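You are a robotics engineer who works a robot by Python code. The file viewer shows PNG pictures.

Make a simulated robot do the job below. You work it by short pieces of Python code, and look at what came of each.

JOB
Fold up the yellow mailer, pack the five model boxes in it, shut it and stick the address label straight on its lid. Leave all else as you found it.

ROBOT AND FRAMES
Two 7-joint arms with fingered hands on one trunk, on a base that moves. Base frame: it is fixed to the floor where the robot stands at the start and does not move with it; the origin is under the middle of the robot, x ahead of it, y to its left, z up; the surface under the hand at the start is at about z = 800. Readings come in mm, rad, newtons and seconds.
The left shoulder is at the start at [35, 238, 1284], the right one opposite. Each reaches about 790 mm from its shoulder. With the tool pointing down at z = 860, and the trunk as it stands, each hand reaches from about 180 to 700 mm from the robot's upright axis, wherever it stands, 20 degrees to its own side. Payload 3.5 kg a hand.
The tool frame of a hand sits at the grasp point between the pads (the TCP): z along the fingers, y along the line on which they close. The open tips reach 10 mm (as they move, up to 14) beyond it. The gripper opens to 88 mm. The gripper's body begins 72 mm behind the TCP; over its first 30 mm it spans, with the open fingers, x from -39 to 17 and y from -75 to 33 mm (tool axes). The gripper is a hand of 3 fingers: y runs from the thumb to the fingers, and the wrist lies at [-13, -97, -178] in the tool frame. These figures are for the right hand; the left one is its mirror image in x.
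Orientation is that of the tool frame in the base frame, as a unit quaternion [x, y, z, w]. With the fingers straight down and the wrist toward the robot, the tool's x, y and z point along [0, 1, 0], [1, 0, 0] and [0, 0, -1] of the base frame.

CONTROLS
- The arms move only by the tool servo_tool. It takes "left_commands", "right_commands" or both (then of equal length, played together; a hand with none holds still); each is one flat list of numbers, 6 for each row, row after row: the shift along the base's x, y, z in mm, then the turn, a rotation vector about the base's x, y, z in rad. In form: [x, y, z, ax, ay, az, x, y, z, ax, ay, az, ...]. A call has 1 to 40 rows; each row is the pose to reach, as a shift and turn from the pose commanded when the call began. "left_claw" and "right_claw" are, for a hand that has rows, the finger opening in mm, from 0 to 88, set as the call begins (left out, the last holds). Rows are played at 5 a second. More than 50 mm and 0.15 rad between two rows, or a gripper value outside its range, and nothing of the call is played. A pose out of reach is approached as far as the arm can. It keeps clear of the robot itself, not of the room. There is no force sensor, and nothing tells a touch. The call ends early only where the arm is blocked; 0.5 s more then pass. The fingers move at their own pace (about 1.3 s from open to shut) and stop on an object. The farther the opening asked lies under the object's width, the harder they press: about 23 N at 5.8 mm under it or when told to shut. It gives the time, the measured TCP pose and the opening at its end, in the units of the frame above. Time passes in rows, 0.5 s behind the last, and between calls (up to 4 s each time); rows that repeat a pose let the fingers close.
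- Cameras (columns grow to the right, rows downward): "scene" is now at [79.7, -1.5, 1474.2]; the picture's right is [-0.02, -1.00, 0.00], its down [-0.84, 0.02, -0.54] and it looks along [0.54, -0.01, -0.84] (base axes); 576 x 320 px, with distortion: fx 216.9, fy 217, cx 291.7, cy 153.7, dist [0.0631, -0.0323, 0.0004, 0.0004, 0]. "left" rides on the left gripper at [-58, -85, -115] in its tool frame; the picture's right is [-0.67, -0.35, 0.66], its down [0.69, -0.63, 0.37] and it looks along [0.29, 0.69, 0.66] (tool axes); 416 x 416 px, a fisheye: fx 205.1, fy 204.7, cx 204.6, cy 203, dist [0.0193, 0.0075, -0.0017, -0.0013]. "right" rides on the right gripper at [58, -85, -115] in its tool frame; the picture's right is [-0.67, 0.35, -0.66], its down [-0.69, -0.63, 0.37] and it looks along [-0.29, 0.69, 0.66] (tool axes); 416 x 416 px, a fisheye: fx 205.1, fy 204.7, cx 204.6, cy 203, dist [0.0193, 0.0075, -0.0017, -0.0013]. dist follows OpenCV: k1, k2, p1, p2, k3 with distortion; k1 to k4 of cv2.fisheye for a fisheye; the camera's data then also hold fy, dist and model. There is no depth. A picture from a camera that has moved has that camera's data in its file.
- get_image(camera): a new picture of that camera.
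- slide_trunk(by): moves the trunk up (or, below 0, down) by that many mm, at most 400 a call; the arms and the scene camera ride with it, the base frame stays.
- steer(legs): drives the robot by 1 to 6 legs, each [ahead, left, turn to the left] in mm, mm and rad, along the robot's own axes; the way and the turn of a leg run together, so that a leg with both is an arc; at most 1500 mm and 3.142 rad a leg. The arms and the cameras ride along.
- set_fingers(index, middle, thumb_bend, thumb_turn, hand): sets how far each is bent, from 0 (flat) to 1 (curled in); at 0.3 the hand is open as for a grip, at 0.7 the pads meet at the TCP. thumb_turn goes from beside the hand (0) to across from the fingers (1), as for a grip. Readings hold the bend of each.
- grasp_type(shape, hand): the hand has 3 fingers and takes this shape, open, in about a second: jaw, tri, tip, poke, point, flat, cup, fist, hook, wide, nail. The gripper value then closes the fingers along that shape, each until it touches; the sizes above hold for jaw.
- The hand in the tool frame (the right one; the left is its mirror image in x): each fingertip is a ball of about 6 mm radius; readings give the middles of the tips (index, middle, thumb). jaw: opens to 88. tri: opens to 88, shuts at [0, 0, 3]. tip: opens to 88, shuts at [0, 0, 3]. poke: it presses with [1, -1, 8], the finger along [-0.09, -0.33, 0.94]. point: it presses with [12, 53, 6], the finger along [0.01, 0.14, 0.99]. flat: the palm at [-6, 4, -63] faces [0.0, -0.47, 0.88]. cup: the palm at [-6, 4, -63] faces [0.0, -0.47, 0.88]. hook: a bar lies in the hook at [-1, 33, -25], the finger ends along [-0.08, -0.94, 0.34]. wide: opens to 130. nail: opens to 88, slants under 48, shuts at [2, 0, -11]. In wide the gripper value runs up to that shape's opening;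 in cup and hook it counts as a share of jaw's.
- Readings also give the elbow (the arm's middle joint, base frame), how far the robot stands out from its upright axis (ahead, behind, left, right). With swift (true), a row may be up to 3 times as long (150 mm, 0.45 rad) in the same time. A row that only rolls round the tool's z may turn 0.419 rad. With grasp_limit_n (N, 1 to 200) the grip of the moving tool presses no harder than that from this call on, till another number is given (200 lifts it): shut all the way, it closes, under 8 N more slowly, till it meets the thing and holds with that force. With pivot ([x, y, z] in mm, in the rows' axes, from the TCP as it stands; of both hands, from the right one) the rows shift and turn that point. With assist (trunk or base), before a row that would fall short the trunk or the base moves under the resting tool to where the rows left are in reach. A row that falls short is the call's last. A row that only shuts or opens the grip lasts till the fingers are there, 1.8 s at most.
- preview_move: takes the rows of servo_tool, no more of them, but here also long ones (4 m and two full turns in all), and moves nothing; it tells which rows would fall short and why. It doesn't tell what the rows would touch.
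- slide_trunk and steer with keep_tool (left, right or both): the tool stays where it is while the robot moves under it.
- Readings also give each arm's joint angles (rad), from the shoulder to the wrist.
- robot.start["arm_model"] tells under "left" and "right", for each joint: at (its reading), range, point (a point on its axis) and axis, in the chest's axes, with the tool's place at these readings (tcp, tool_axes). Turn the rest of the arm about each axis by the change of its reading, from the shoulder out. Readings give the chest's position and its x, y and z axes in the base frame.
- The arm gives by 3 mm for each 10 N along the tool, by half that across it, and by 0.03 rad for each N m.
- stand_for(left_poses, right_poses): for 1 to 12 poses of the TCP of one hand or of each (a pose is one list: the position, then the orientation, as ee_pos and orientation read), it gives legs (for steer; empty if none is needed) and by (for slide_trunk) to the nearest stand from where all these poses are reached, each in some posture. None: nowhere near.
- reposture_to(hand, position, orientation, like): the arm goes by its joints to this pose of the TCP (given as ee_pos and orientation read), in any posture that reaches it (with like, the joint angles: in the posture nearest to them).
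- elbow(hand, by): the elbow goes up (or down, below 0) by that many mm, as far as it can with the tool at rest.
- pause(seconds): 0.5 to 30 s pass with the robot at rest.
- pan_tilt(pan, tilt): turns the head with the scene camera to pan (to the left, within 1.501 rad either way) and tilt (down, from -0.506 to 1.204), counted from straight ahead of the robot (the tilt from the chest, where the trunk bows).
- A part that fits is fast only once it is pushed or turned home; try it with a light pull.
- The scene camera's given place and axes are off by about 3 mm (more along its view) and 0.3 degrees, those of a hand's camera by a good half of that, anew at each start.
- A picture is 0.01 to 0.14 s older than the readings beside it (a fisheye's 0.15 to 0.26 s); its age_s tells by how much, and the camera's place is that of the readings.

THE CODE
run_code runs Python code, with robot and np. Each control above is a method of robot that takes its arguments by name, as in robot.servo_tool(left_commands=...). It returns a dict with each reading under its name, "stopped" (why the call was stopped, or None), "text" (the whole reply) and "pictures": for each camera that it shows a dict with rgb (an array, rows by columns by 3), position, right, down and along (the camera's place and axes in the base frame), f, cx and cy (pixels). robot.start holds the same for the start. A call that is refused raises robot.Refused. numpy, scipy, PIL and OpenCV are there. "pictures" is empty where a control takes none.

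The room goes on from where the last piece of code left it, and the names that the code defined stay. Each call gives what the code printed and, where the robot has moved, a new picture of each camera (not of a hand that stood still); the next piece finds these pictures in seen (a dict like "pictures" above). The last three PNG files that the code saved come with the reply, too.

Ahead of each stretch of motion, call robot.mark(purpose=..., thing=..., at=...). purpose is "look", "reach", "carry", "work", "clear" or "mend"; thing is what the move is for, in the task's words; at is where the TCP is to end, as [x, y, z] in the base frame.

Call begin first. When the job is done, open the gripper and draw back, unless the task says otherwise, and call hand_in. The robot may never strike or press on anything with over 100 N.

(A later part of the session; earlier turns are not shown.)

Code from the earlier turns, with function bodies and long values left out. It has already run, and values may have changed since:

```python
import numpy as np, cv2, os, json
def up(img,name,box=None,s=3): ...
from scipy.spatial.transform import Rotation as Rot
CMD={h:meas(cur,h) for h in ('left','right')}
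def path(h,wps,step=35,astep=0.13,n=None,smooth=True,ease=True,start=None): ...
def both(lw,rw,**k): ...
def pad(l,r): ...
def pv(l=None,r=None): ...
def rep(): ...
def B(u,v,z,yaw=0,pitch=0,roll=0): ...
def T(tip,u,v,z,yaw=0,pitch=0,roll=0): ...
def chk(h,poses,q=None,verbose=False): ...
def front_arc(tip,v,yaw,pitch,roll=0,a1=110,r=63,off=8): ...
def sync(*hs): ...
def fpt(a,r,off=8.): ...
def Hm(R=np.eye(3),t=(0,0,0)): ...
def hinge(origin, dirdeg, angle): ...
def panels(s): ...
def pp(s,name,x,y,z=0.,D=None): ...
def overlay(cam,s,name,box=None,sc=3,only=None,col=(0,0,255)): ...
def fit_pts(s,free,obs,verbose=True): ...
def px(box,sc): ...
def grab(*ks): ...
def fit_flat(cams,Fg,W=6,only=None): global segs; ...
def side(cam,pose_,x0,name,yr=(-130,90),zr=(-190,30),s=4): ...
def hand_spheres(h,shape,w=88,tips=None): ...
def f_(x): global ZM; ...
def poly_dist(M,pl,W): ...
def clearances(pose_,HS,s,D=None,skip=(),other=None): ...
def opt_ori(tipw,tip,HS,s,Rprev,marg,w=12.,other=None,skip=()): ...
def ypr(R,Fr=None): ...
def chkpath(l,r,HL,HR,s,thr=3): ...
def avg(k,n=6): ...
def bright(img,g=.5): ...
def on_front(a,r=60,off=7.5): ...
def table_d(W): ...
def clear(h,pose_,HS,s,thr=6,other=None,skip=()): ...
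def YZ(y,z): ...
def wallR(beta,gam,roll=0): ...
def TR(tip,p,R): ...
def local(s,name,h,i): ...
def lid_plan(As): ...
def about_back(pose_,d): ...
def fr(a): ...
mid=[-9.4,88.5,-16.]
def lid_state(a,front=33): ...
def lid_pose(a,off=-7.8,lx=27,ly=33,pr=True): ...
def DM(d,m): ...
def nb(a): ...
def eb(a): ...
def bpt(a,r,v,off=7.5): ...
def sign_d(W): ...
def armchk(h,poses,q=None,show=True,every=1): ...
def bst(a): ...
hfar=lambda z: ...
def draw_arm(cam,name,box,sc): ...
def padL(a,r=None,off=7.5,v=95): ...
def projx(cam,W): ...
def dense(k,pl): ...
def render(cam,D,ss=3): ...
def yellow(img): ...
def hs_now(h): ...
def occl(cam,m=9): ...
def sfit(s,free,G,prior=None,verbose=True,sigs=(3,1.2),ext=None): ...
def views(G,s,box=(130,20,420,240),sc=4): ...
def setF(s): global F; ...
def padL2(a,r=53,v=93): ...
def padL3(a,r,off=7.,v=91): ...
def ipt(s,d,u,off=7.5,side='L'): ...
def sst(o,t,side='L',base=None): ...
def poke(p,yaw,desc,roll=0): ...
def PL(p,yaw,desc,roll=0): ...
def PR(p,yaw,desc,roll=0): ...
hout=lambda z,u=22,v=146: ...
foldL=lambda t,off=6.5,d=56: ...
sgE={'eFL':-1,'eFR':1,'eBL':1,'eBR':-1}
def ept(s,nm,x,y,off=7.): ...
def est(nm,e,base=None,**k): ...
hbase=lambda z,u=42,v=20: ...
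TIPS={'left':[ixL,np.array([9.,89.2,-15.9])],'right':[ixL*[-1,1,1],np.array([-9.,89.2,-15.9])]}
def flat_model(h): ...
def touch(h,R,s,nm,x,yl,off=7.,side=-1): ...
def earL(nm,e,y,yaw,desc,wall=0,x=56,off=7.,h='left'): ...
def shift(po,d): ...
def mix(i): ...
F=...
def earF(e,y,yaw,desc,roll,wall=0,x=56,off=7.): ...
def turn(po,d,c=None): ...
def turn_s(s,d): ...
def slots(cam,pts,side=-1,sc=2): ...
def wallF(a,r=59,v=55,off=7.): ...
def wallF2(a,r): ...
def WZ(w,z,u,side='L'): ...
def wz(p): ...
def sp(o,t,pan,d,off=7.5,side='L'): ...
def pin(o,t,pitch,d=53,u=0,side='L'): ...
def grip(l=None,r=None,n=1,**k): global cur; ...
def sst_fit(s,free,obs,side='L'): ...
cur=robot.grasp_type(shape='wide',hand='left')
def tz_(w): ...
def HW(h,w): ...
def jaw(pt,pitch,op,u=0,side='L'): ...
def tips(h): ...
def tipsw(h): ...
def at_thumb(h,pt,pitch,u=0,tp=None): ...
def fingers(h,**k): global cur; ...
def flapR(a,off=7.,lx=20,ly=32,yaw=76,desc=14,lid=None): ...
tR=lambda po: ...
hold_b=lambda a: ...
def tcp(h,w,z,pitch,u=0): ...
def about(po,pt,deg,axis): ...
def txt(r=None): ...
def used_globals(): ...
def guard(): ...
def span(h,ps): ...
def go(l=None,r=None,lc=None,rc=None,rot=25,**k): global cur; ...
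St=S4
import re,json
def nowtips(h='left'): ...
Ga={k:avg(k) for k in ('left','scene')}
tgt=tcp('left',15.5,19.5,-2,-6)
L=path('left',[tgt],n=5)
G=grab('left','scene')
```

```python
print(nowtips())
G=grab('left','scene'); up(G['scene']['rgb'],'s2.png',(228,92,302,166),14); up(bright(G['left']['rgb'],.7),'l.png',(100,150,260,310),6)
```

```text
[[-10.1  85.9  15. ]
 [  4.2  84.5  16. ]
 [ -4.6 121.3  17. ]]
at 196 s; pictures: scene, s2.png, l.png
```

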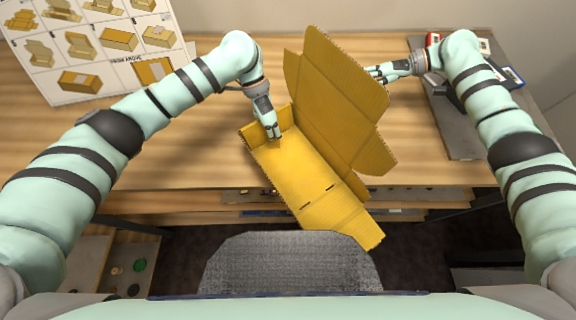

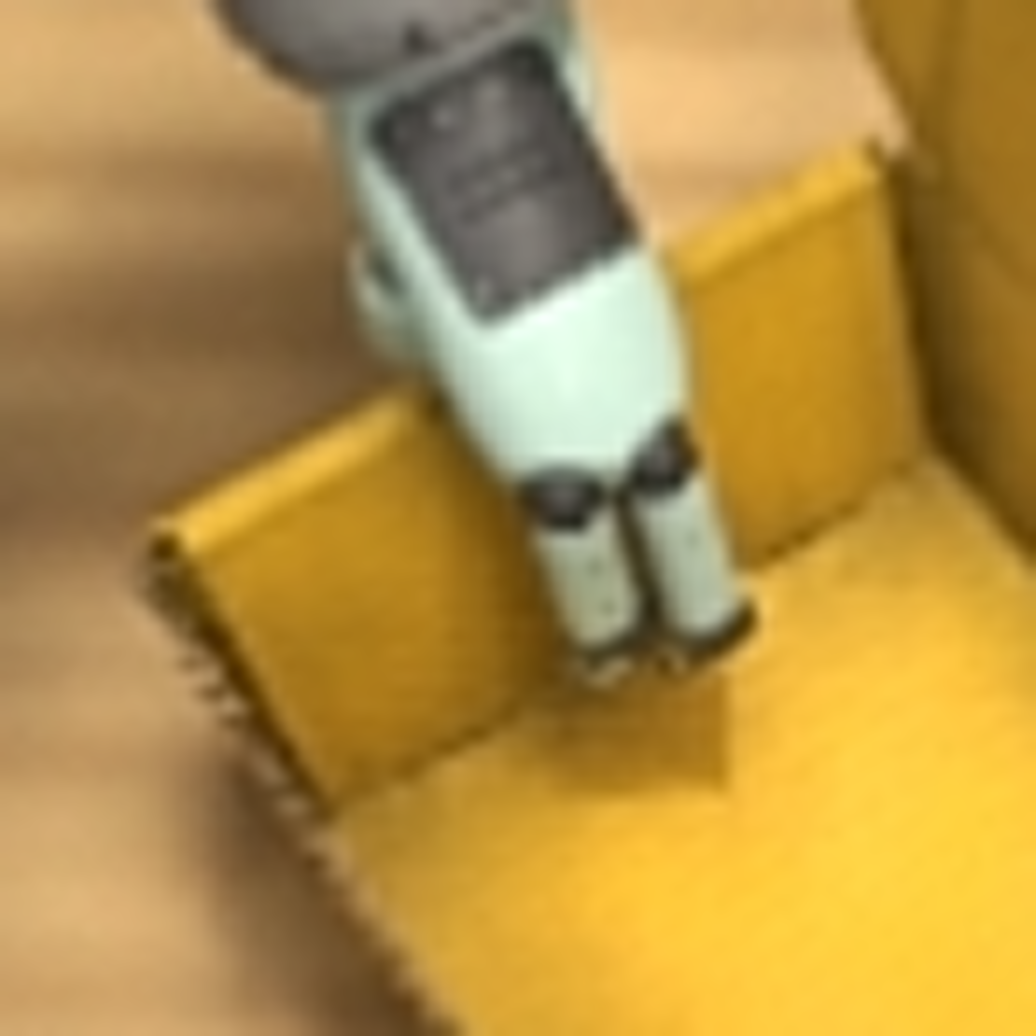

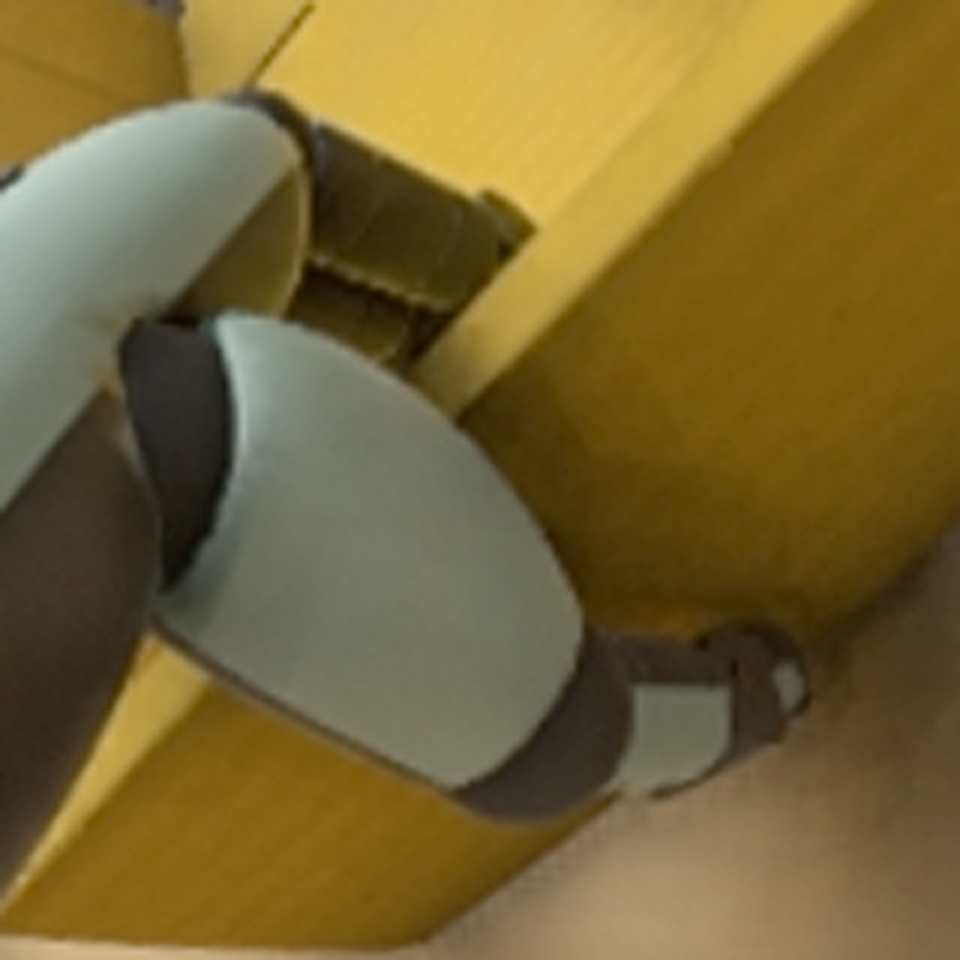

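```python
th_=F.l(CMD['left'][0]+CMD['left'][1]@tips('left')[2])
tgt=about(CMD['left'],th_,-10,[1,0,0]); assert abs(ypr(tgt[1])[1]-8)<1.5
L=path('left',[tgt],n=5,ease=False)
robot.mark(purpose='work',thing='left inner wall of the yellow mailer: tabs into the slots',at=tgt[0].round(0).tolist())
go(L); print(tipsw('left').tolist(),tips('left').tolist(),cur['left_bend'])
G=grab('left','scene'); up(G['scene']['rgb'],'s2.png',(228,92,302,166),14); up(G['left']['rgb'],'l.png',None,2)
```

```text
left 5 rows, span 3 mm 10 deg
left t 197.7 tcp [ -4.3 102.4  21.2] err [ 1.7 -0.9 -1.4] rot [0.009 0.004 0.002] w 17.4 tips [[-10.5, 90.5, 20.9], [6.0, 90.7, 20.4], [-3.8, 113.1, 18.1]] elbow [312.2, 434.0, 1004.4]
right t 197.7 tcp [290.2  40.5  51.2] err [-0.4  0.8 -0.9] rot [ 0.003  0.003 -0.004] w 0.2 tips [[233.1, 70.3, 105.0], [236.4, 90.2, 104.8], [250.1, 27.4, 108.8]] elbow [324.4, -253.9, 998.8]
[[27.8, 20.9], [27.6, 20.4], [5.2, 18.1]] [[-6.2, 11.7, 1.9], [10.3, 11.5, 2.3], [0.6, -11.0, 1.7]] [0.66, 0.65, 0.62, 1.0]
at 198 s; pictures: scene, left, s2.png, l.png
```

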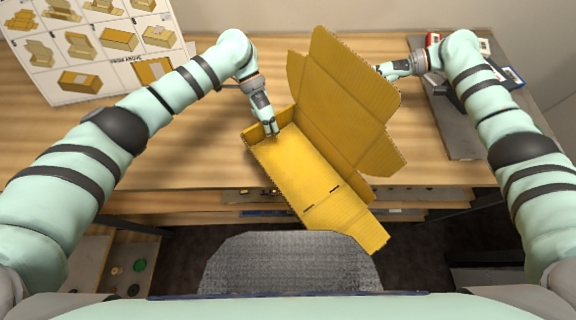

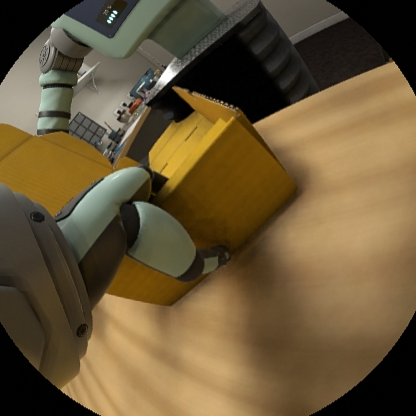

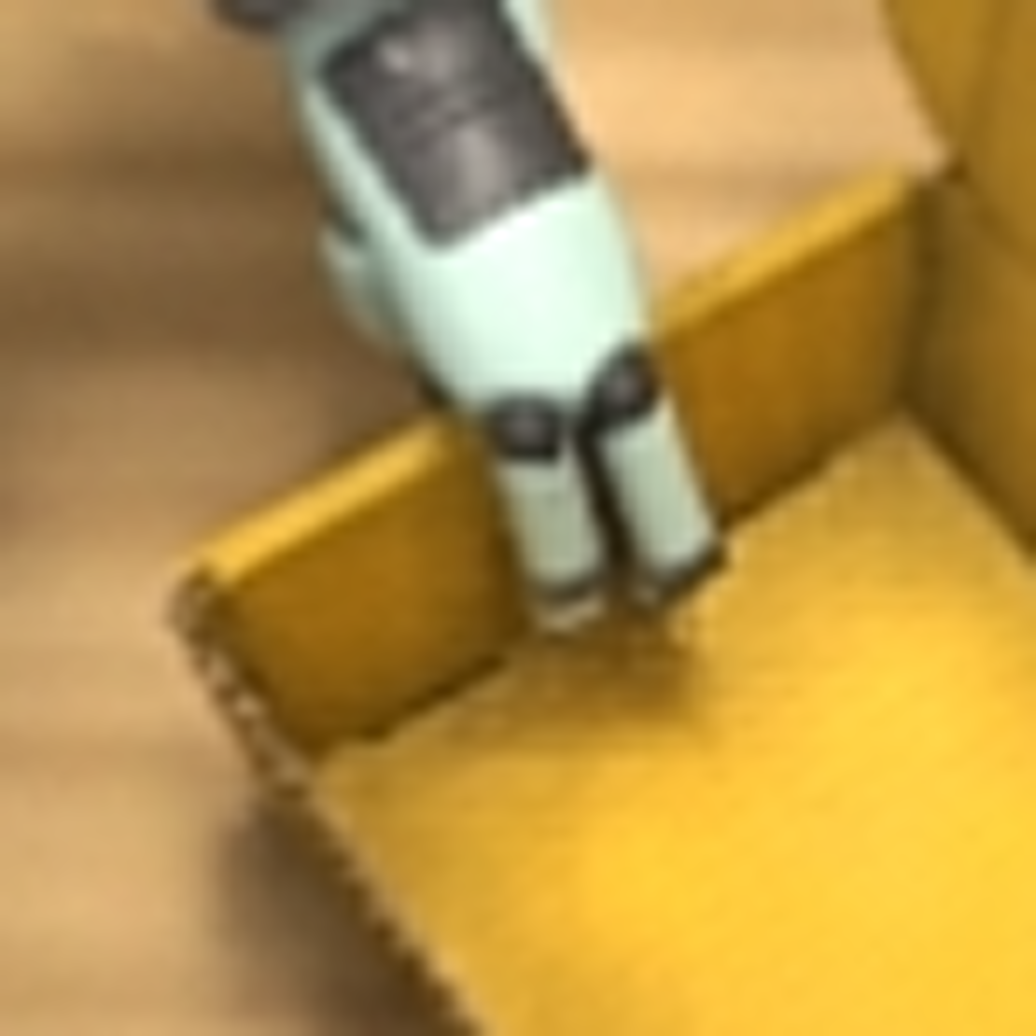

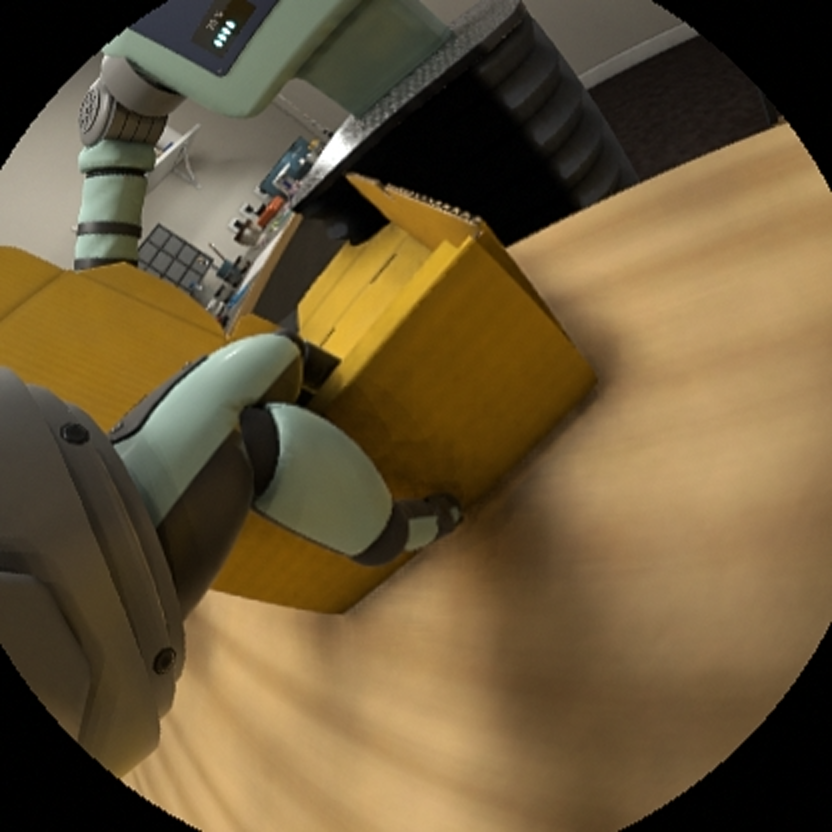

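```python
print(nowtips())
Ga={k:avg(k) for k in ('left','scene')}
up(bright(Ga['left']['rgb'],.7),'l.png',(195,85,295,185),10)
up(bright(Ga['scene']['rgb'],.8),'s2.png',(228,92,302,166),14); up(Ga['scene']['rgb'],'s.png',(180,10,440,270),4)
```

```text
[[-11.   94.3  21. ]
 [  4.6  94.5  21. ]
 [ -4.8 109.9  21. ]]
at 198 s; pictures: scene, l.png, s2.png, s.png
```

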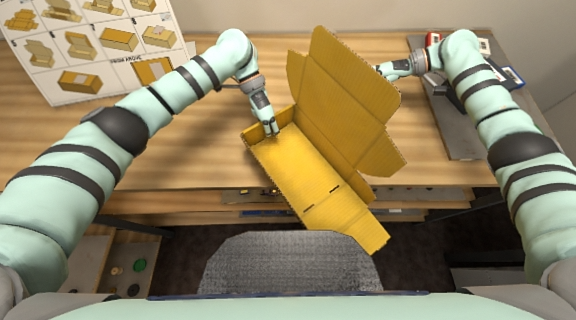

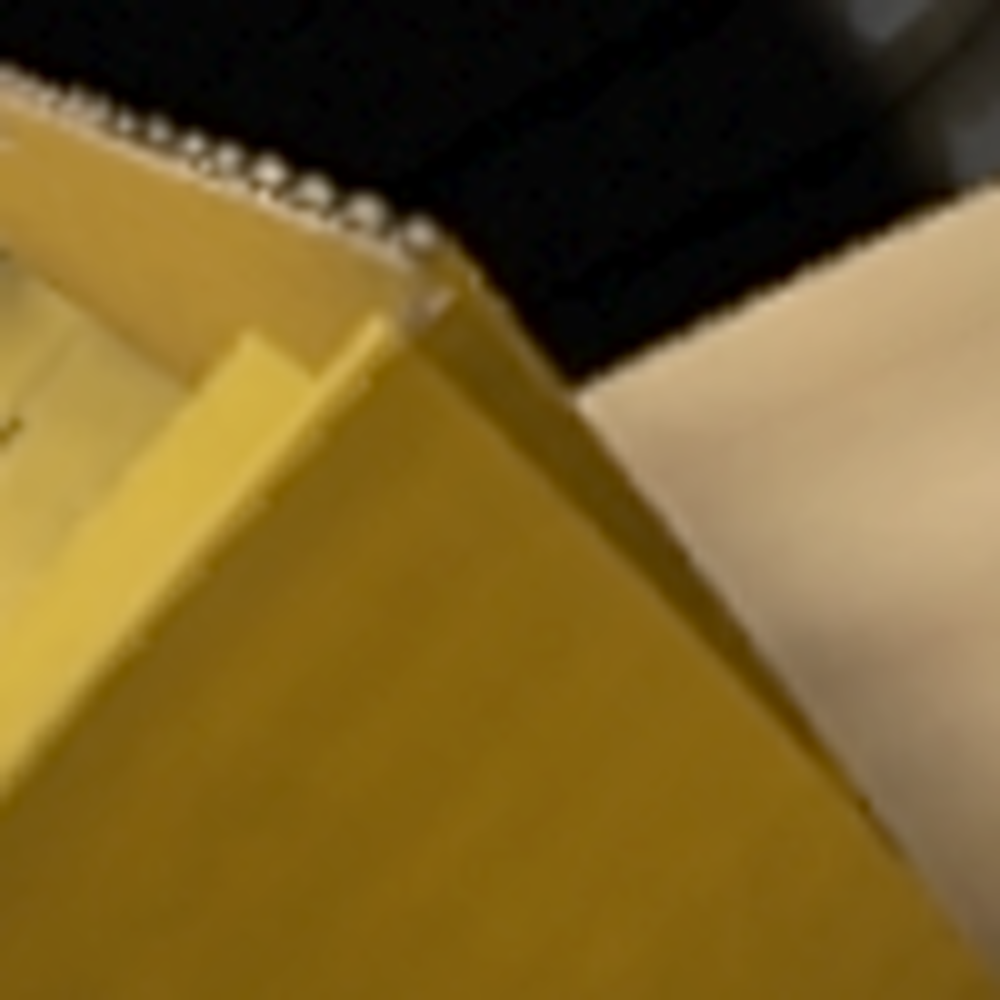

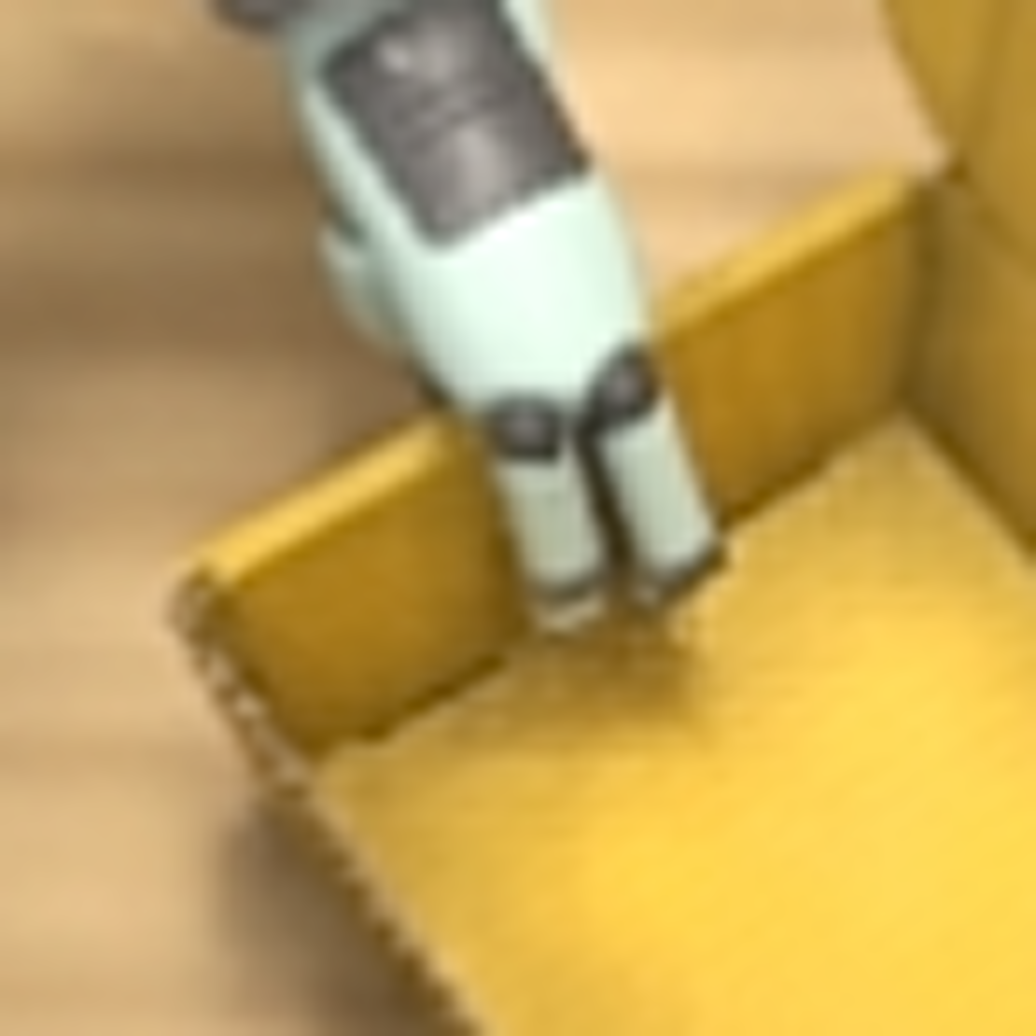

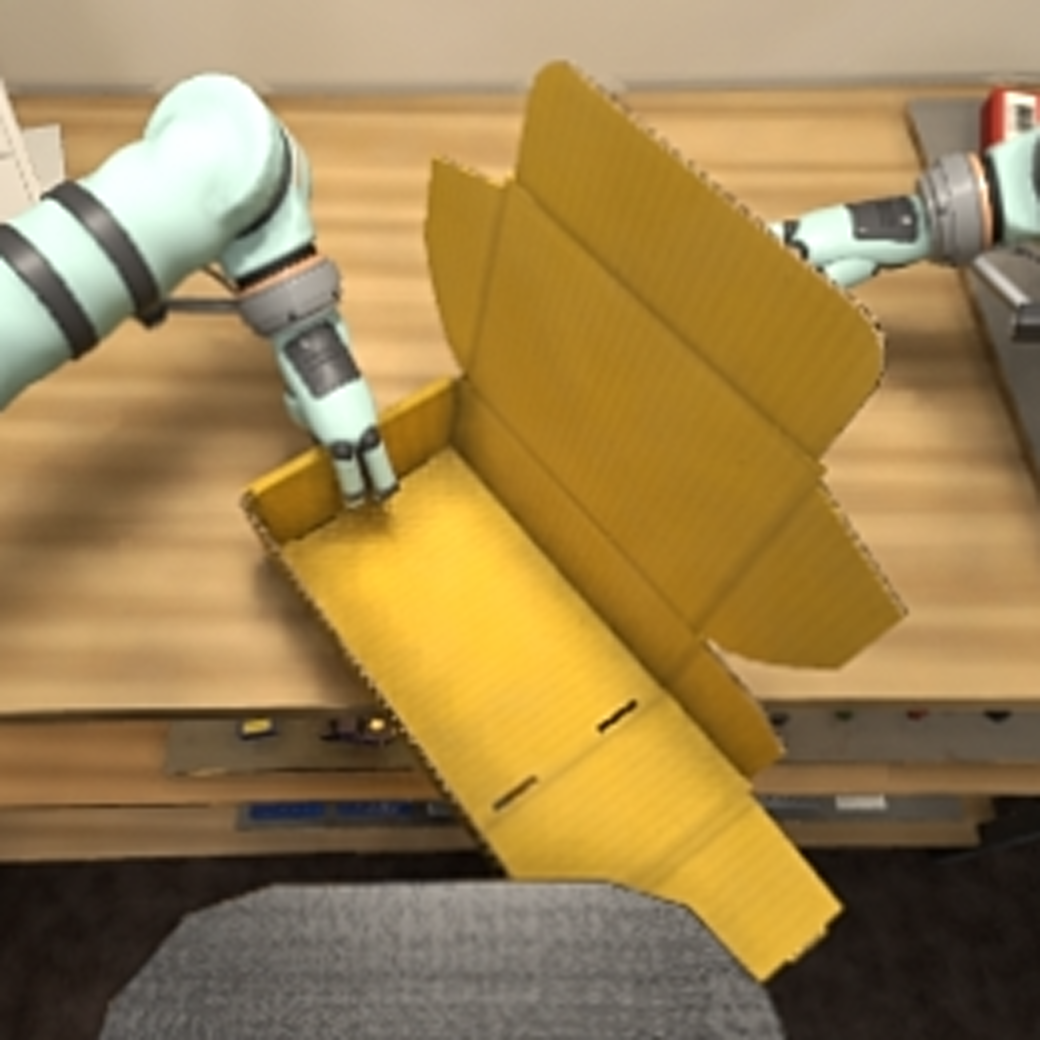

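```python
tgt=tcp('left',15.0,14.5,5,-6); print(ypr(tgt[1]),F.l(tgt[0]),F.l(CMD['left'][0]))
L=path('left',[tgt],n=4,ease=False)
robot.mark(purpose='work',thing='left inner wall of the yellow mailer: press its top down',at=tgt[0].round(0).tolist())
go(L); print(tipsw('left').tolist(),tips('left').tolist(),cur['left_bend']); print(cur['text'][-300:]); print([k for k in cur if k not in('pictures','text')])
Ga={k:avg(k) for k in ('left','scene')}
up(bright(Ga['left']['rgb'],.7),'l.png',(195,85,295,185),10)
up(bright(Ga['scene']['rgb'],.8),'s2.png',(228,92,302,166),14); up(Ga['scene']['rgb'],'s.png',(180,10,440,270),4)
```

```text
[-90.   5.   0.] [ -6.  103.3  14.5] [ -6.         103.30961802  22.56283946]
left 4 rows, span 8 mm 3 deg
left t 199.0 tcp [ -5.  103.3  18.3] err [1.  0.  3.8] rot [-0.    -0.002  0.004] w 9.3 tips [[-5.8, 95.2, 17.4], [3.1, 93.8, 16.3], [-3.2, 110.9, 16.7]] elbow [309.3, 436.4, 1007.3]
right t 199.0 tcp [289.5  40.1  51.7] err [-1.   0.4 -0.4] rot [ 0.005  0.002 -0.004] w 0.2 tips [[232.3, 69.9, 105.4], [235.7, 89.8, 105.3], [249.4, 26.9, 109.2]] elbow [324.6, -252.1, 994.9]
[[23.1, 17.4], [24.5, 16.3], [7.4, 16.7]] [[-0.8, 8.0, 1.6], [8.1, 9.3, 2.8], [1.8, -7.7, 0.9]] [0.7, 0.69, 0.66, 1.0]
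, -3.491]
trunk travel left (down, up): [-223.0, 232.0]
robot x, y, heading: [6.3, 111.5, 0.091]
stands out: [626.0, 248.0, 371.0, 467.0]
chest position: [22.2, 115.4, 1146.0]
chest axes: [[0.9851, 0.0916, -0.1452], [-0.0926, 0.9957, 0.0003], [0.1446, 0.0131, 0.9894]]
head pan, tilt: [-0.019, 0.965]
['stopped', 'clock', 'left_ee_pos', 'left_orientation', 'left_grip_width', 'left_shape', 'left_bend', 'left_fingertips', 'left_joint angles', 'left_elbow', 'right_ee_pos', 'right_orientation', 'right_grip_width', 'right_shape', 'right_bend', 'right_fingertips', 'right_joint angles', 'right_elbow', "left joints allow a turn about the tool's z of", 'trunk travel left (down, up)', 'robot x, y, heading', 'stands out', 'chest position', 'chest axes', 'head pan, tilt']
at 199 s; pictures: scene, left, l.png, s2.png, s.png
```

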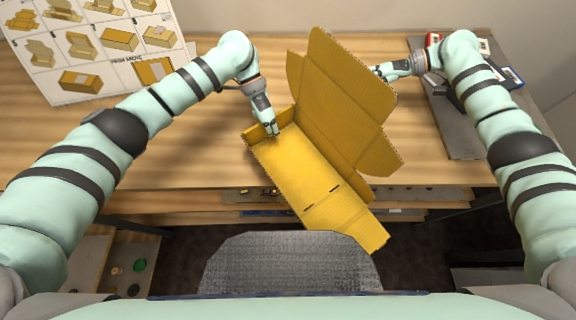

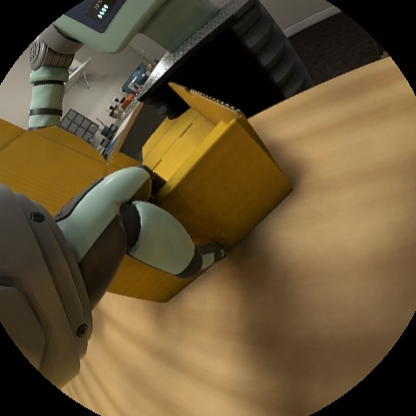

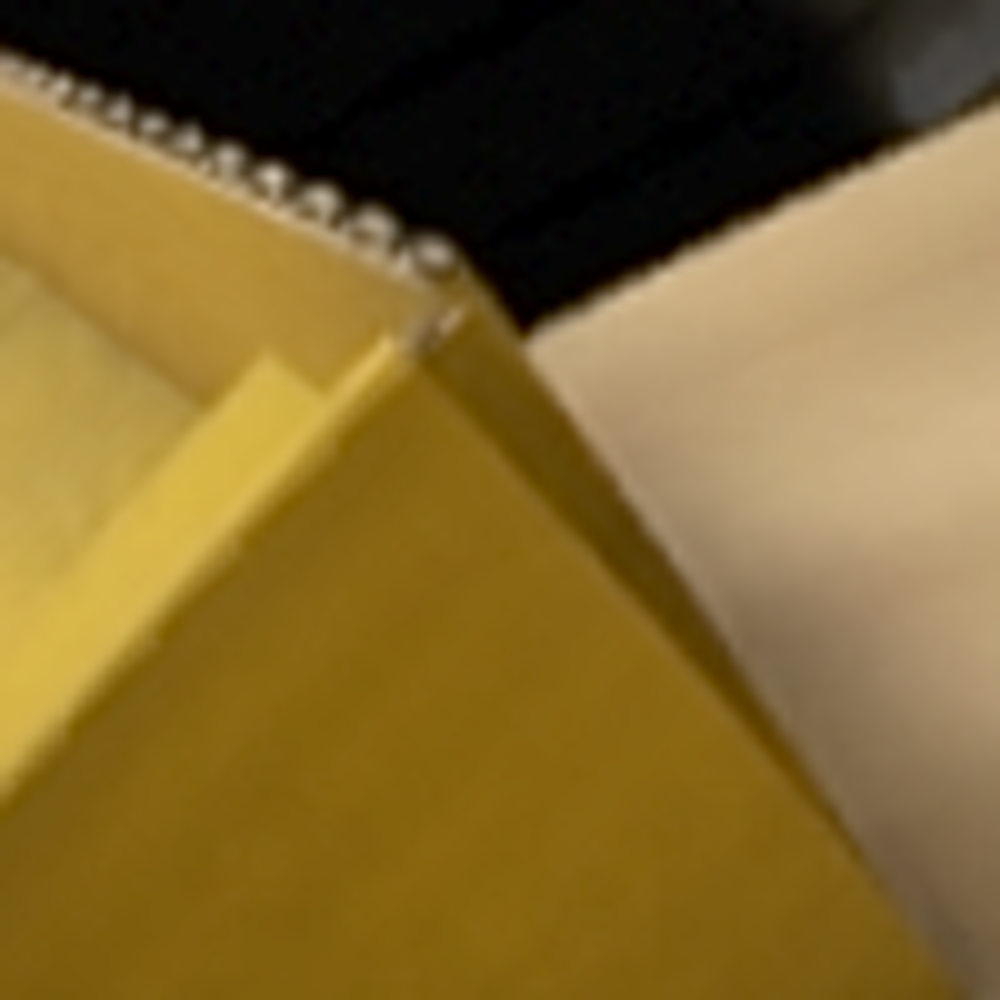

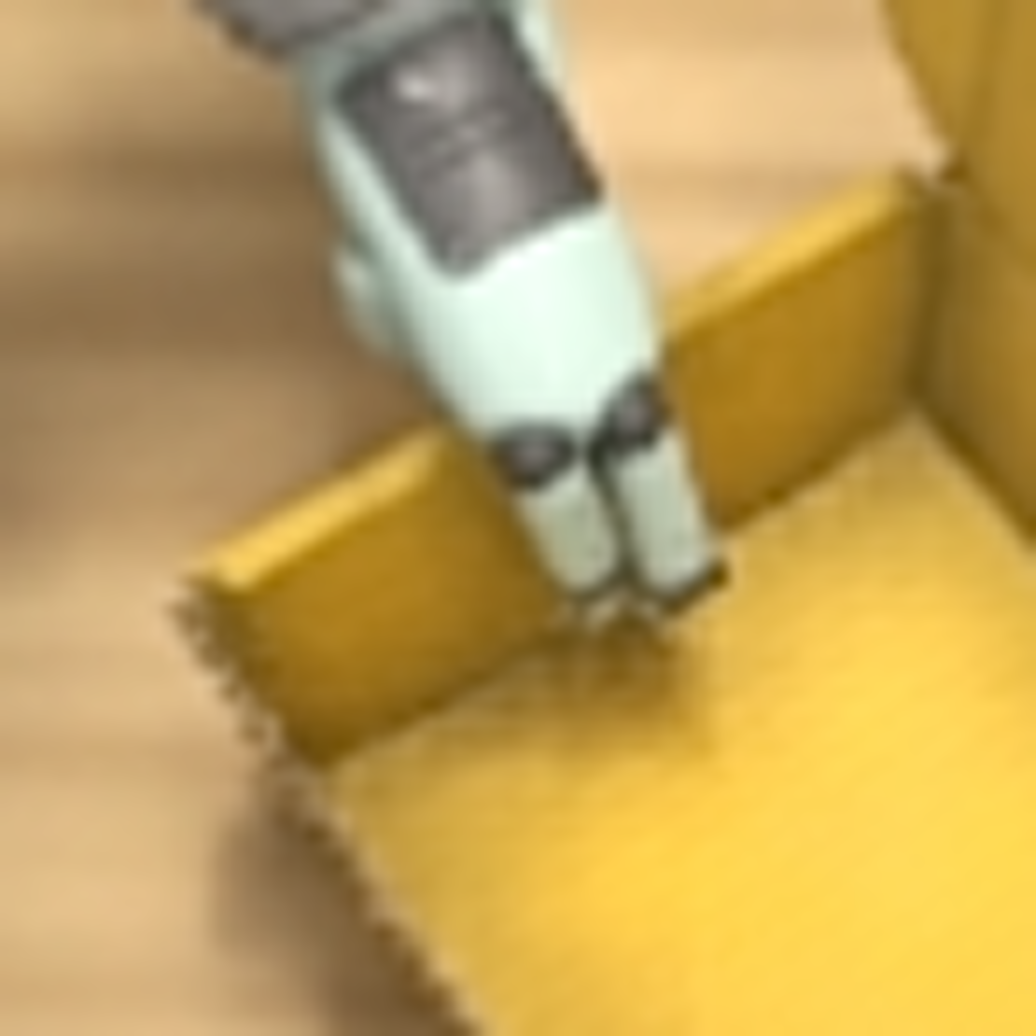

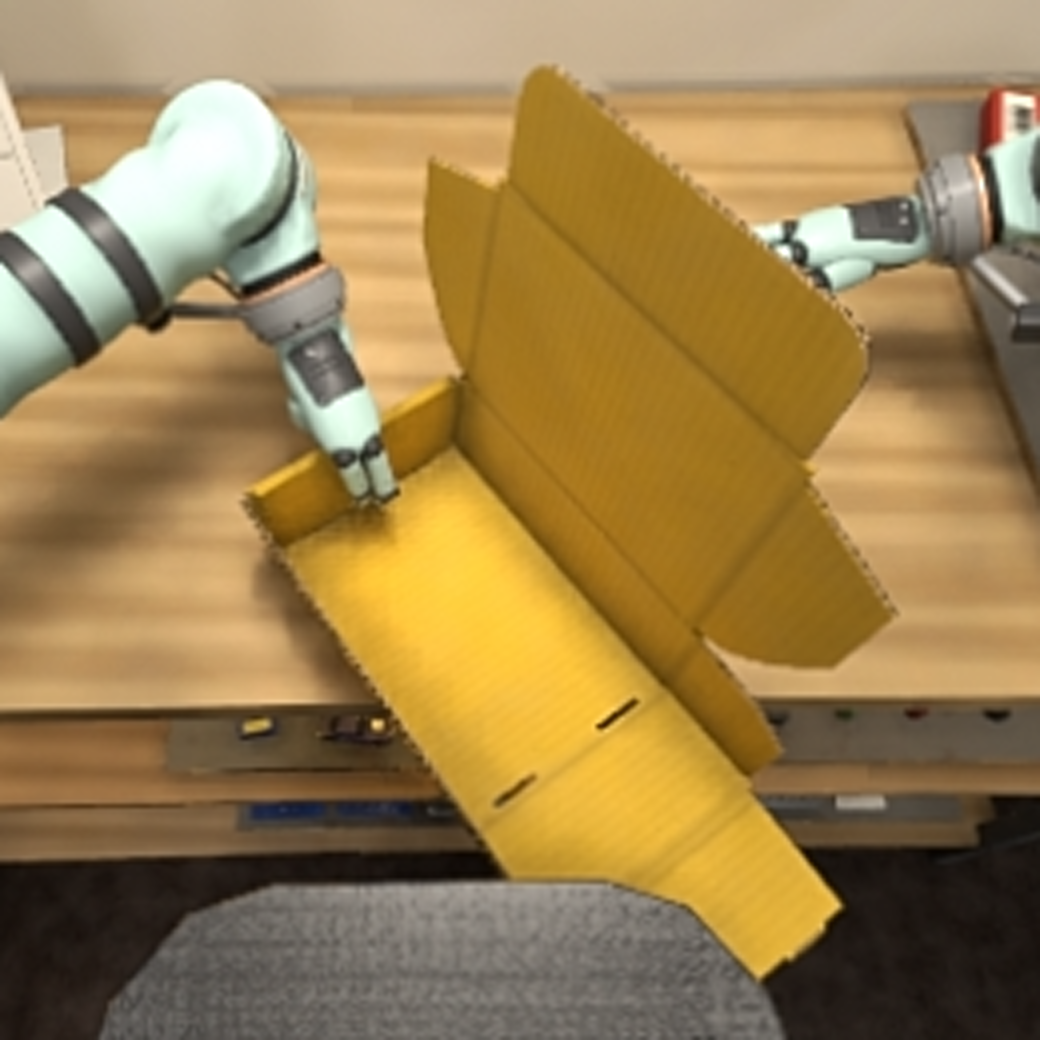

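```python
cs=Ga['scene']; cl=Ga['left']; g=px((228,92),14); h10=px((195,85),10); f4=px((180,10),4)
obs=[(cs,f4(494,807),'base',-56.5,-112.1,1.5),(cs,f4(536,777),'base',-25,-112.1,1.5),(cs,f4(598,728),'base',25,-112.1,1.5),(cs,f4(636,702),'base',56.5,-112.1,1.5),
 (cl,h10(420,372),'oL',73,77.5,-1.5),(cs,g(330,768),'base',-73,110.5,1.5),(cs,g(915,415),'base',73,110.5,1.5),(cs,g(238,592),'sL',7.3,74,-1.5),(cs,g(905,205),'sL',7.3,-74,-1.5)]
St=fit_pts(dict(St,oL=90,sL=90,iL=90),['x','y','yaw'],obs); setF(St); rep()
piv_=F.w([-3,114,0]); print('pivot',piv_)
def turned(s,d,c,dp=(0,0)):
    q=Rot.from_euler('z',d,degrees=True).apply([s['x']-c[0],s['y']-c[1],0]); return dict(s,x=c[0]+q[0]+dp[0],y=c[1]+q[1]+dp[1],yaw=s['yaw']+d)
Sold=dict(St); dyaw=-24-St['yaw']; dp=np.array([460,215])-piv_[:2]
Sn_=turned(St,dyaw,piv_,dp); print(dyaw,dp,Sn_['x'],Sn_['y'])
print(TIPS,mid,sgE)
for nm,x_,y_ in (('iR',55,0),('iR',70,0),('iR',0,0),('oR',0,77),('oR',0,-77)):
    w=pp(Sn_,nm,x_,y_); print(nm,x_,y_,w.round(0),'over edge',round(320-w[0]-.092*w[1]))
```

```text
{'x': 369.7, 'y': 131.3, 'yaw': -50.8} res px [0.7 0.7 0.3 0.4 1.4 1.4 0.3 1.1 1.5]
left t 199.0 tcp [-10.  115.3  18.3] err [1.  0.  3.8] rot [-0.    -0.002  0.004] w 9.3 tips [[-10.8, 107.2, 17.4], [-1.9, 105.8, 16.3], [-8.2, 122.9, 16.7]] elbow [309.3, 436.4, 1007.3]
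right t 199.0 tcp [284.3  51.4  51.7] err [-1.   0.4 -0.4] rot [ 0.005  0.002 -0.004] w 0.2 tips [[227.2, 81.3, 105.4], [230.6, 101.2, 105.3], [244.1, 38.3, 109.2]] elbow [324.6, -252.1, 994.9]
pivot [456.19351165 205.72053642 800.        ]
26.797710338617932 [3.80648835 9.27946358] 416.37265906228663 109.63560789951612
{'left': [array([ -9.9,  79.5, -19.5]), array([  9. ,  89.2, -15.9])], 'right': [array([  9.9,  79.5, -19.5]), array([ -9. ,  89.2, -15.9])]} [-9.4, 88.5, -16.0] {'eFL': -1, 'eFR': 1, 'eBL': 1, 'eBR': -1}
iR 55 0 [ 313. -122.  802.] over edge 18
iR 70 0 [ 307. -136.  802.] over edge 25
iR 0 0 [336. -72. 802.] over edge -9
oR 0 77 [439. -30. 802.] over edge -116
oR 0 -77 [298.  33. 802.] over edge 19
at 199 s; pictures: none, as the robot has not moved
```

```python
dp=np.array([458,212])-piv_[:2]; Sn_=turned(Sold,dyaw,piv_,dp); Sn_.update(back=88,front=86.5,lid=0,fL=15)
up4=(CMD['left'][0]+[0,0,5.],CMD['left'][1])
def tL(f):
    q=turn(up4,dyaw*f,piv_); return (q[0]+np.r_[dp*f,0],q[1])
fs=np.cumsum([.5,1,1,1,1,1,1,1,1,1,.5]); fs/=fs[-1]
L=[up4]+[tL(f) for f in fs]
St=Sn_; setF(St)
print('R now',F.l(CMD['right'][0]+CMD['right'][1]@mid),ypr(CMD['right'][1]))
def earR(nm,e,y=30,yaw=None,desc=22,x=56,off=7.):
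    if yaw is None: yaw=np.interp(e,[0,90,142],[103,98,92]); yaw=yaw if nm=='eBR' else 180-yaw
    s=est(nm,e); return touch('right',poke(0,yaw,desc),s,nm,x,-sgE[nm]*y,off),s
pre=earR('eBR',0,off=24)[0]; print('pre',F.l(pre[0]+pre[1]@mid))
Rr=path('right',[PR([165,-120,70],106,18),pre],n=len(L))
HLw=HW('left',10); HR_=hs_now('right')
chkpath(None,Rr,HLw,HR_,lambda i:dict(turned(Sold,dyaw*([0]+list(fs))[i],piv_,dp*([0]+list(fs))[i]),back=88),thr=8)
pv(L,Rr); armchk('right',Rr,every=4); armchk('left',L,every=6)
for e in (0,30,60,90,120,142):
    for nm in ('eBR','eFR'):
        po,s=earR(nm,e); 
        if nm=='eFR': s['eBR']=72
        print(nm,e,F.l(po[0]+po[1]@mid).round(0),clear('right',po,HR_,s,6))
```

```text
R now [201.81515555  -9.88453376 105.10600992] [117.  26.   0.]
pre [ 118.37896849 -157.07350912   29.57294499]
preview: every row is in reach
left fingertips at the last pose, as now bent (base frame): [[448.0, 209.0, 817.0], [457.0, 204.0, 817.0], [457.0, 222.0, 817.0]]
right fingertips at the last pose, as now bent (base frame): [[438.0, -88.0, 832.0], [458.0, -83.0, 830.0], [407.0, -121.0, 842.0]]
0 err 0.1 table 123 sign 636 reach 548 wrist [ 310. -230.  171.] elbow [ 319. -257.  995.] [ 0.86  0.74 -0.39  0.96  2.5  -1.74 -0.99]
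4 err 0.0 table 122 sign 693 reach 502 wrist [ 267. -304.  170.] elbow [ 251. -321.  984.] [ 0.58  0.91 -0.31  1.3   2.44 -1.58 -0.94]
8 err 0.0 table 109 sign 725 reach 457 wrist [ 211. -352.  157.] elbow [ 184. -358.  983.] [ 0.3   1.01 -0.21  1.57  2.33 -1.4  -0.93]
11 err 0.2 table 91 sign 738 reach 432 wrist [ 171. -371.  139.] elbow [ 144. -370.  981.] [ 0.14  1.03 -0.17  1.69  2.24 -1.31 -0.95]
0 err 0.1 table 140 sign 149 reach 523 wrist [ 53. 206. 188.] elbow [ 311.  436. 1006.] [ 1.11  0.45 -0.89  1.16  2.44 -2.1  -1.01]
6 err 0.2 table 140 sign 140 reach 503 wrist [ 26. 221. 188.] elbow [292. 462. 993.] [ 1.03  0.52 -0.82  1.3   2.31 -1.9  -0.89]
11 err 0.1 table 134 sign 139 reach 483 wrist [  2. 227. 188.] elbow [276. 481. 982.] [ 0.95  0.57 -0.78  1.42  2.18 -1.73 -0.77]
eBR 0 [ 101. -157.   30.] {'ix2-eBR-': -4.8, 'ix1-eBR-': -1.8}
eFR 0 [ -85. -171.   31.] {'mi2-eFR-': -2.6, 'mi1-eFR-': 0.6}
eBR 30 [  72. -155.   31.] {'ix2-eBR-': -6.0, 'ix1-eBR-': 2.5}
eFR 30 [ -56. -167.   33.] {'mi2-eFR-': -2.5}
eBR 60 [  38. -147.   33.] {'ix2-eBR+': -6.0, 'mi2-eBR-': -0.5}
eFR 60 [ -33. -150.   34.] {'mi2-eFR-': -1.9}
eBR 90 [  23. -122.   33.] {'mi2-eBR-': -1.5, 'ix2-eBR-': 3.3}
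eFR 90 [ -21. -122.   35.] {'ix2-eFR-': -3.2, 'mi2-eFR-': -1.0}
eBR 120 [ 26. -93.  33.] {'mi2-eBR-': -2.2}
eFR 120 [-13. -88.  34.] {'ix2-eFR-': -6.0, 'mi2-eFR-': 2.2, 'ix1-eFR-': 4.7}
eBR 142 [ 38. -76.  33.] {'mi2-eBR-': -2.5}
eFR 142 [-20. -67.  33.] {'ix2-eFR-': -6.0, 'th2-eFR-': 1.9, 'ix1-eFR-': 2.3}
at 199 s; pictures: scene
```

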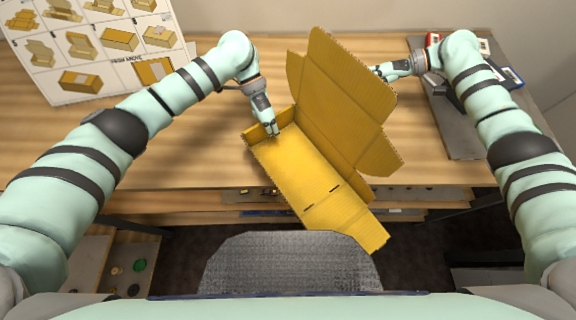

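```python
robot.mark(purpose='mend',thing='yellow mailer: turn it back onto the table; right hand to its back right ear',at=L[-1][0].round(0).tolist())
go(L,Rr,rot=30)
G=grab(); views(G,St,box=(180,10,440,270))
```

```text
left 12 rows, span 6 mm 27 deg
right 12 rows, span 198 mm 18 deg
left t 202.0 tcp [-10.6 114.7  17.8] err [ 0.4 -0.7 -1.7] rot [ 0.01  -0.     0.002] w 9.6 tips [[-17.4, 108.6, 16.4], [0.3, 105.1, 16.5], [-7.4, 122.8, 16.7]] elbow [273.9, 480.4, 980.2]
right t 202.0 tcp [ 127.3 -239.4   -9. ] err [-0.2 -0.9 -0.4] rot [ 0.005 -0.002  0.004] w 0.2 tips [[101.5, -170.7, 31.6], [117.1, -158.0, 29.8], [85.9, -212.9, 42.7]] elbow [142.2, -370.1, 979.3]
at 202 s; pictures: scene, right, left, s.png, l.png, r.png
```

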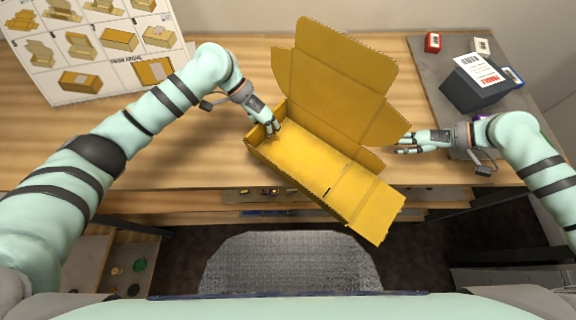

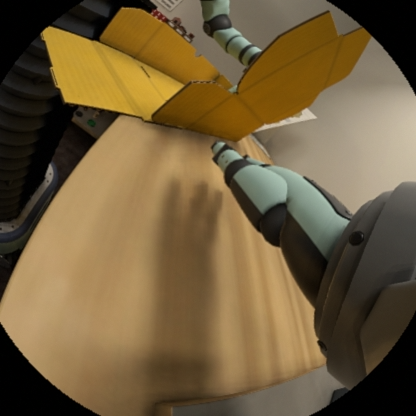

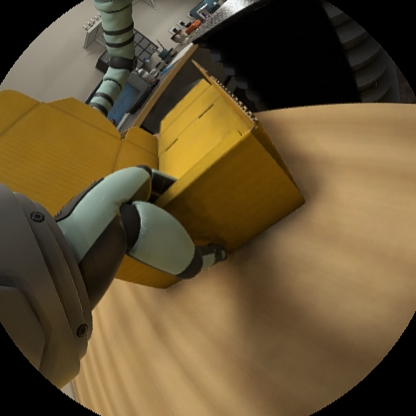

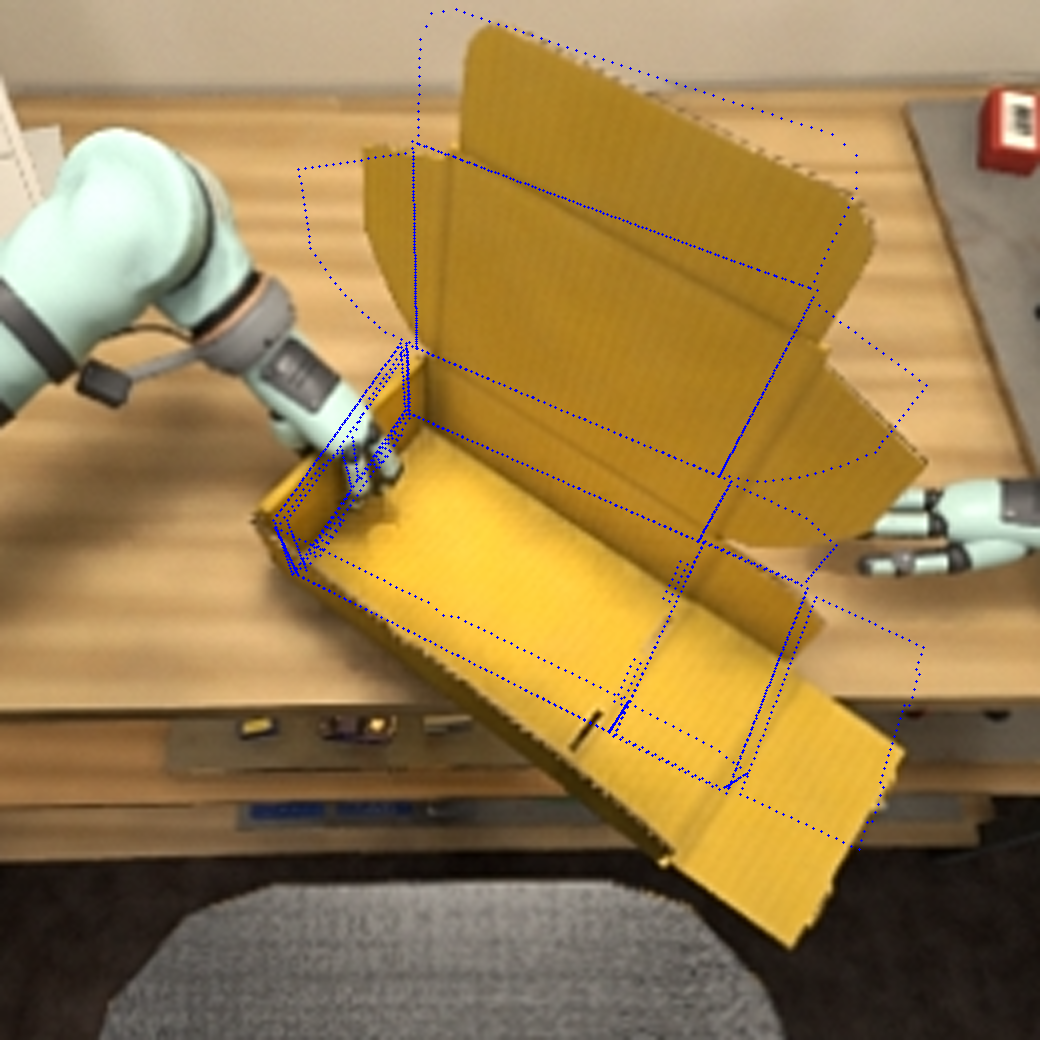

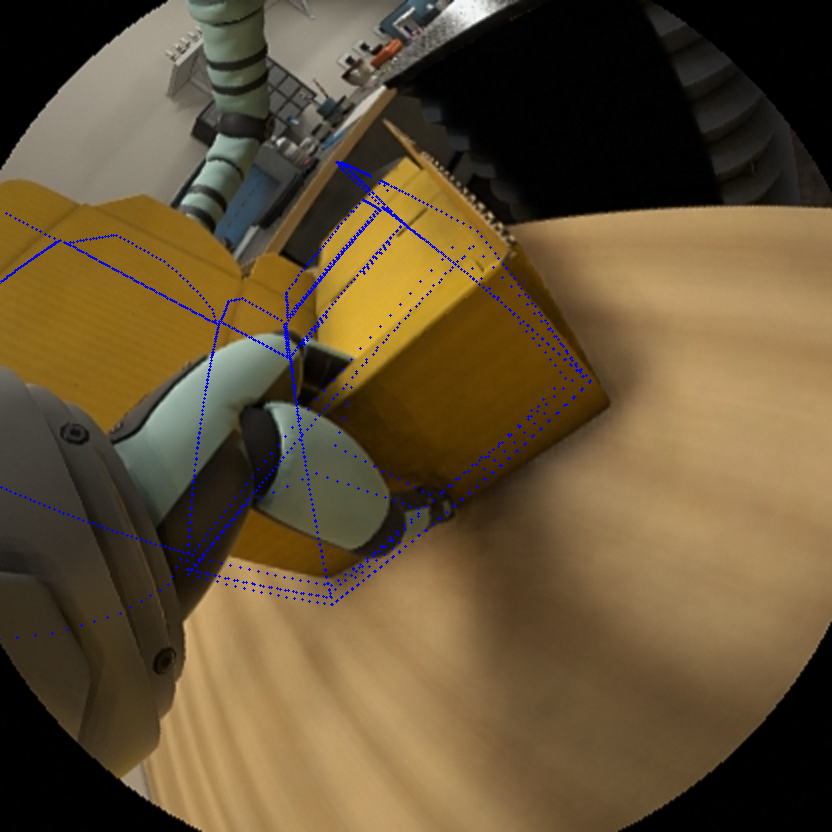

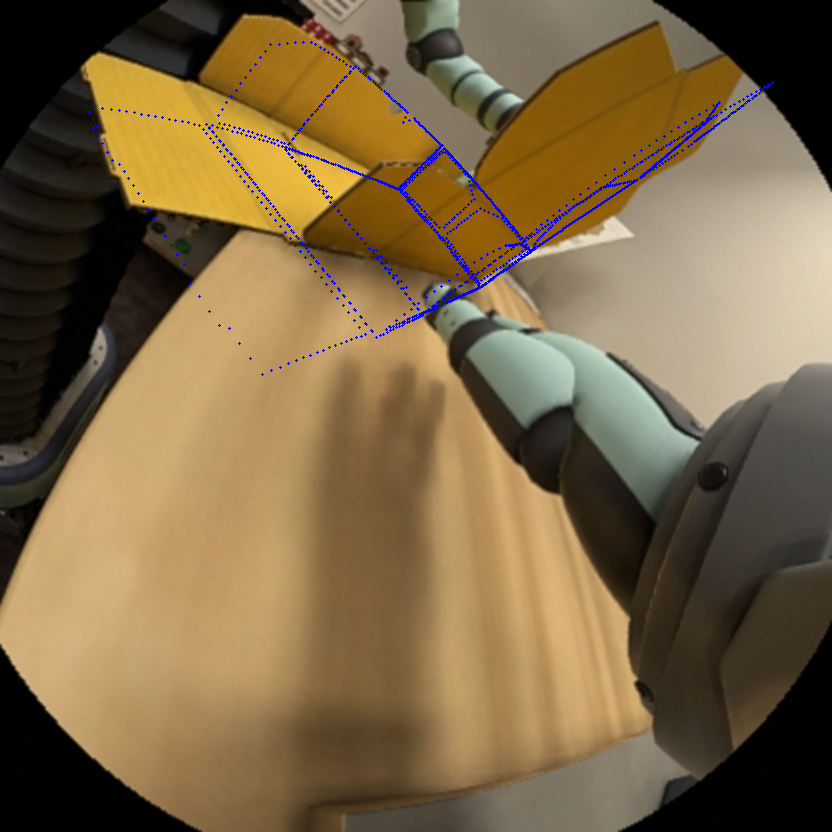

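```python
c_L=CMD['left'][0].copy()
L=[turn(CMD['left'],a,c_L) for a in (2,5,8,10)]; L+=[(L[-1][0]+[0,0,-z_],L[-1][1]) for z_ in (2.5,5.5)]
robot.mark(purpose='mend',thing='yellow mailer: turn it back onto the table and hold it down',at=L[-1][0].round(0).tolist())
go(L)
G=grab(); S2=sfit(St,['x','y','yaw'],G); S2=sfit(S2,['x','y','yaw','front','back','lid','fL','fR'],G,sigs=(1.5,)); views(G,S2,box=(180,10,440,270))
```

```text
left 6 rows, span 6 mm 10 deg
left t 203.8 tcp [-10.5 114.1  16.4] err [ 0.5 -1.3  2.4] rot [ 0.006  0.003 -0.002] w 10.2 tips [[-15.6, 106.6, 16.8], [3.0, 106.1, 15.5], [-9.7, 121.9, 14.3]] elbow [258.5, 492.4, 968.1]
right t 203.8 tcp [ 127.1 -239.6   -8.9] err [-0.5 -1.  -0.3] rot [ 0.005 -0.002  0.004] w 0.2 tips [[101.2, -170.8, 31.7], [116.8, -158.1, 29.9], [85.6, -213.0, 42.8]] elbow [140.0, -370.0, 977.4]
{'x': 408.8, 'y': 108.3, 'yaw': -28.3} cost 2075.8
{'x': 405.1, 'y': 110.3, 'yaw': -27.6, 'front': 85.8, 'back': 82.7, 'lid': 5.2, 'fL': -1.6, 'fR': -5.0} cost 857.8
at 204 s; pictures: scene, left, s.png, l.png, r.png
```

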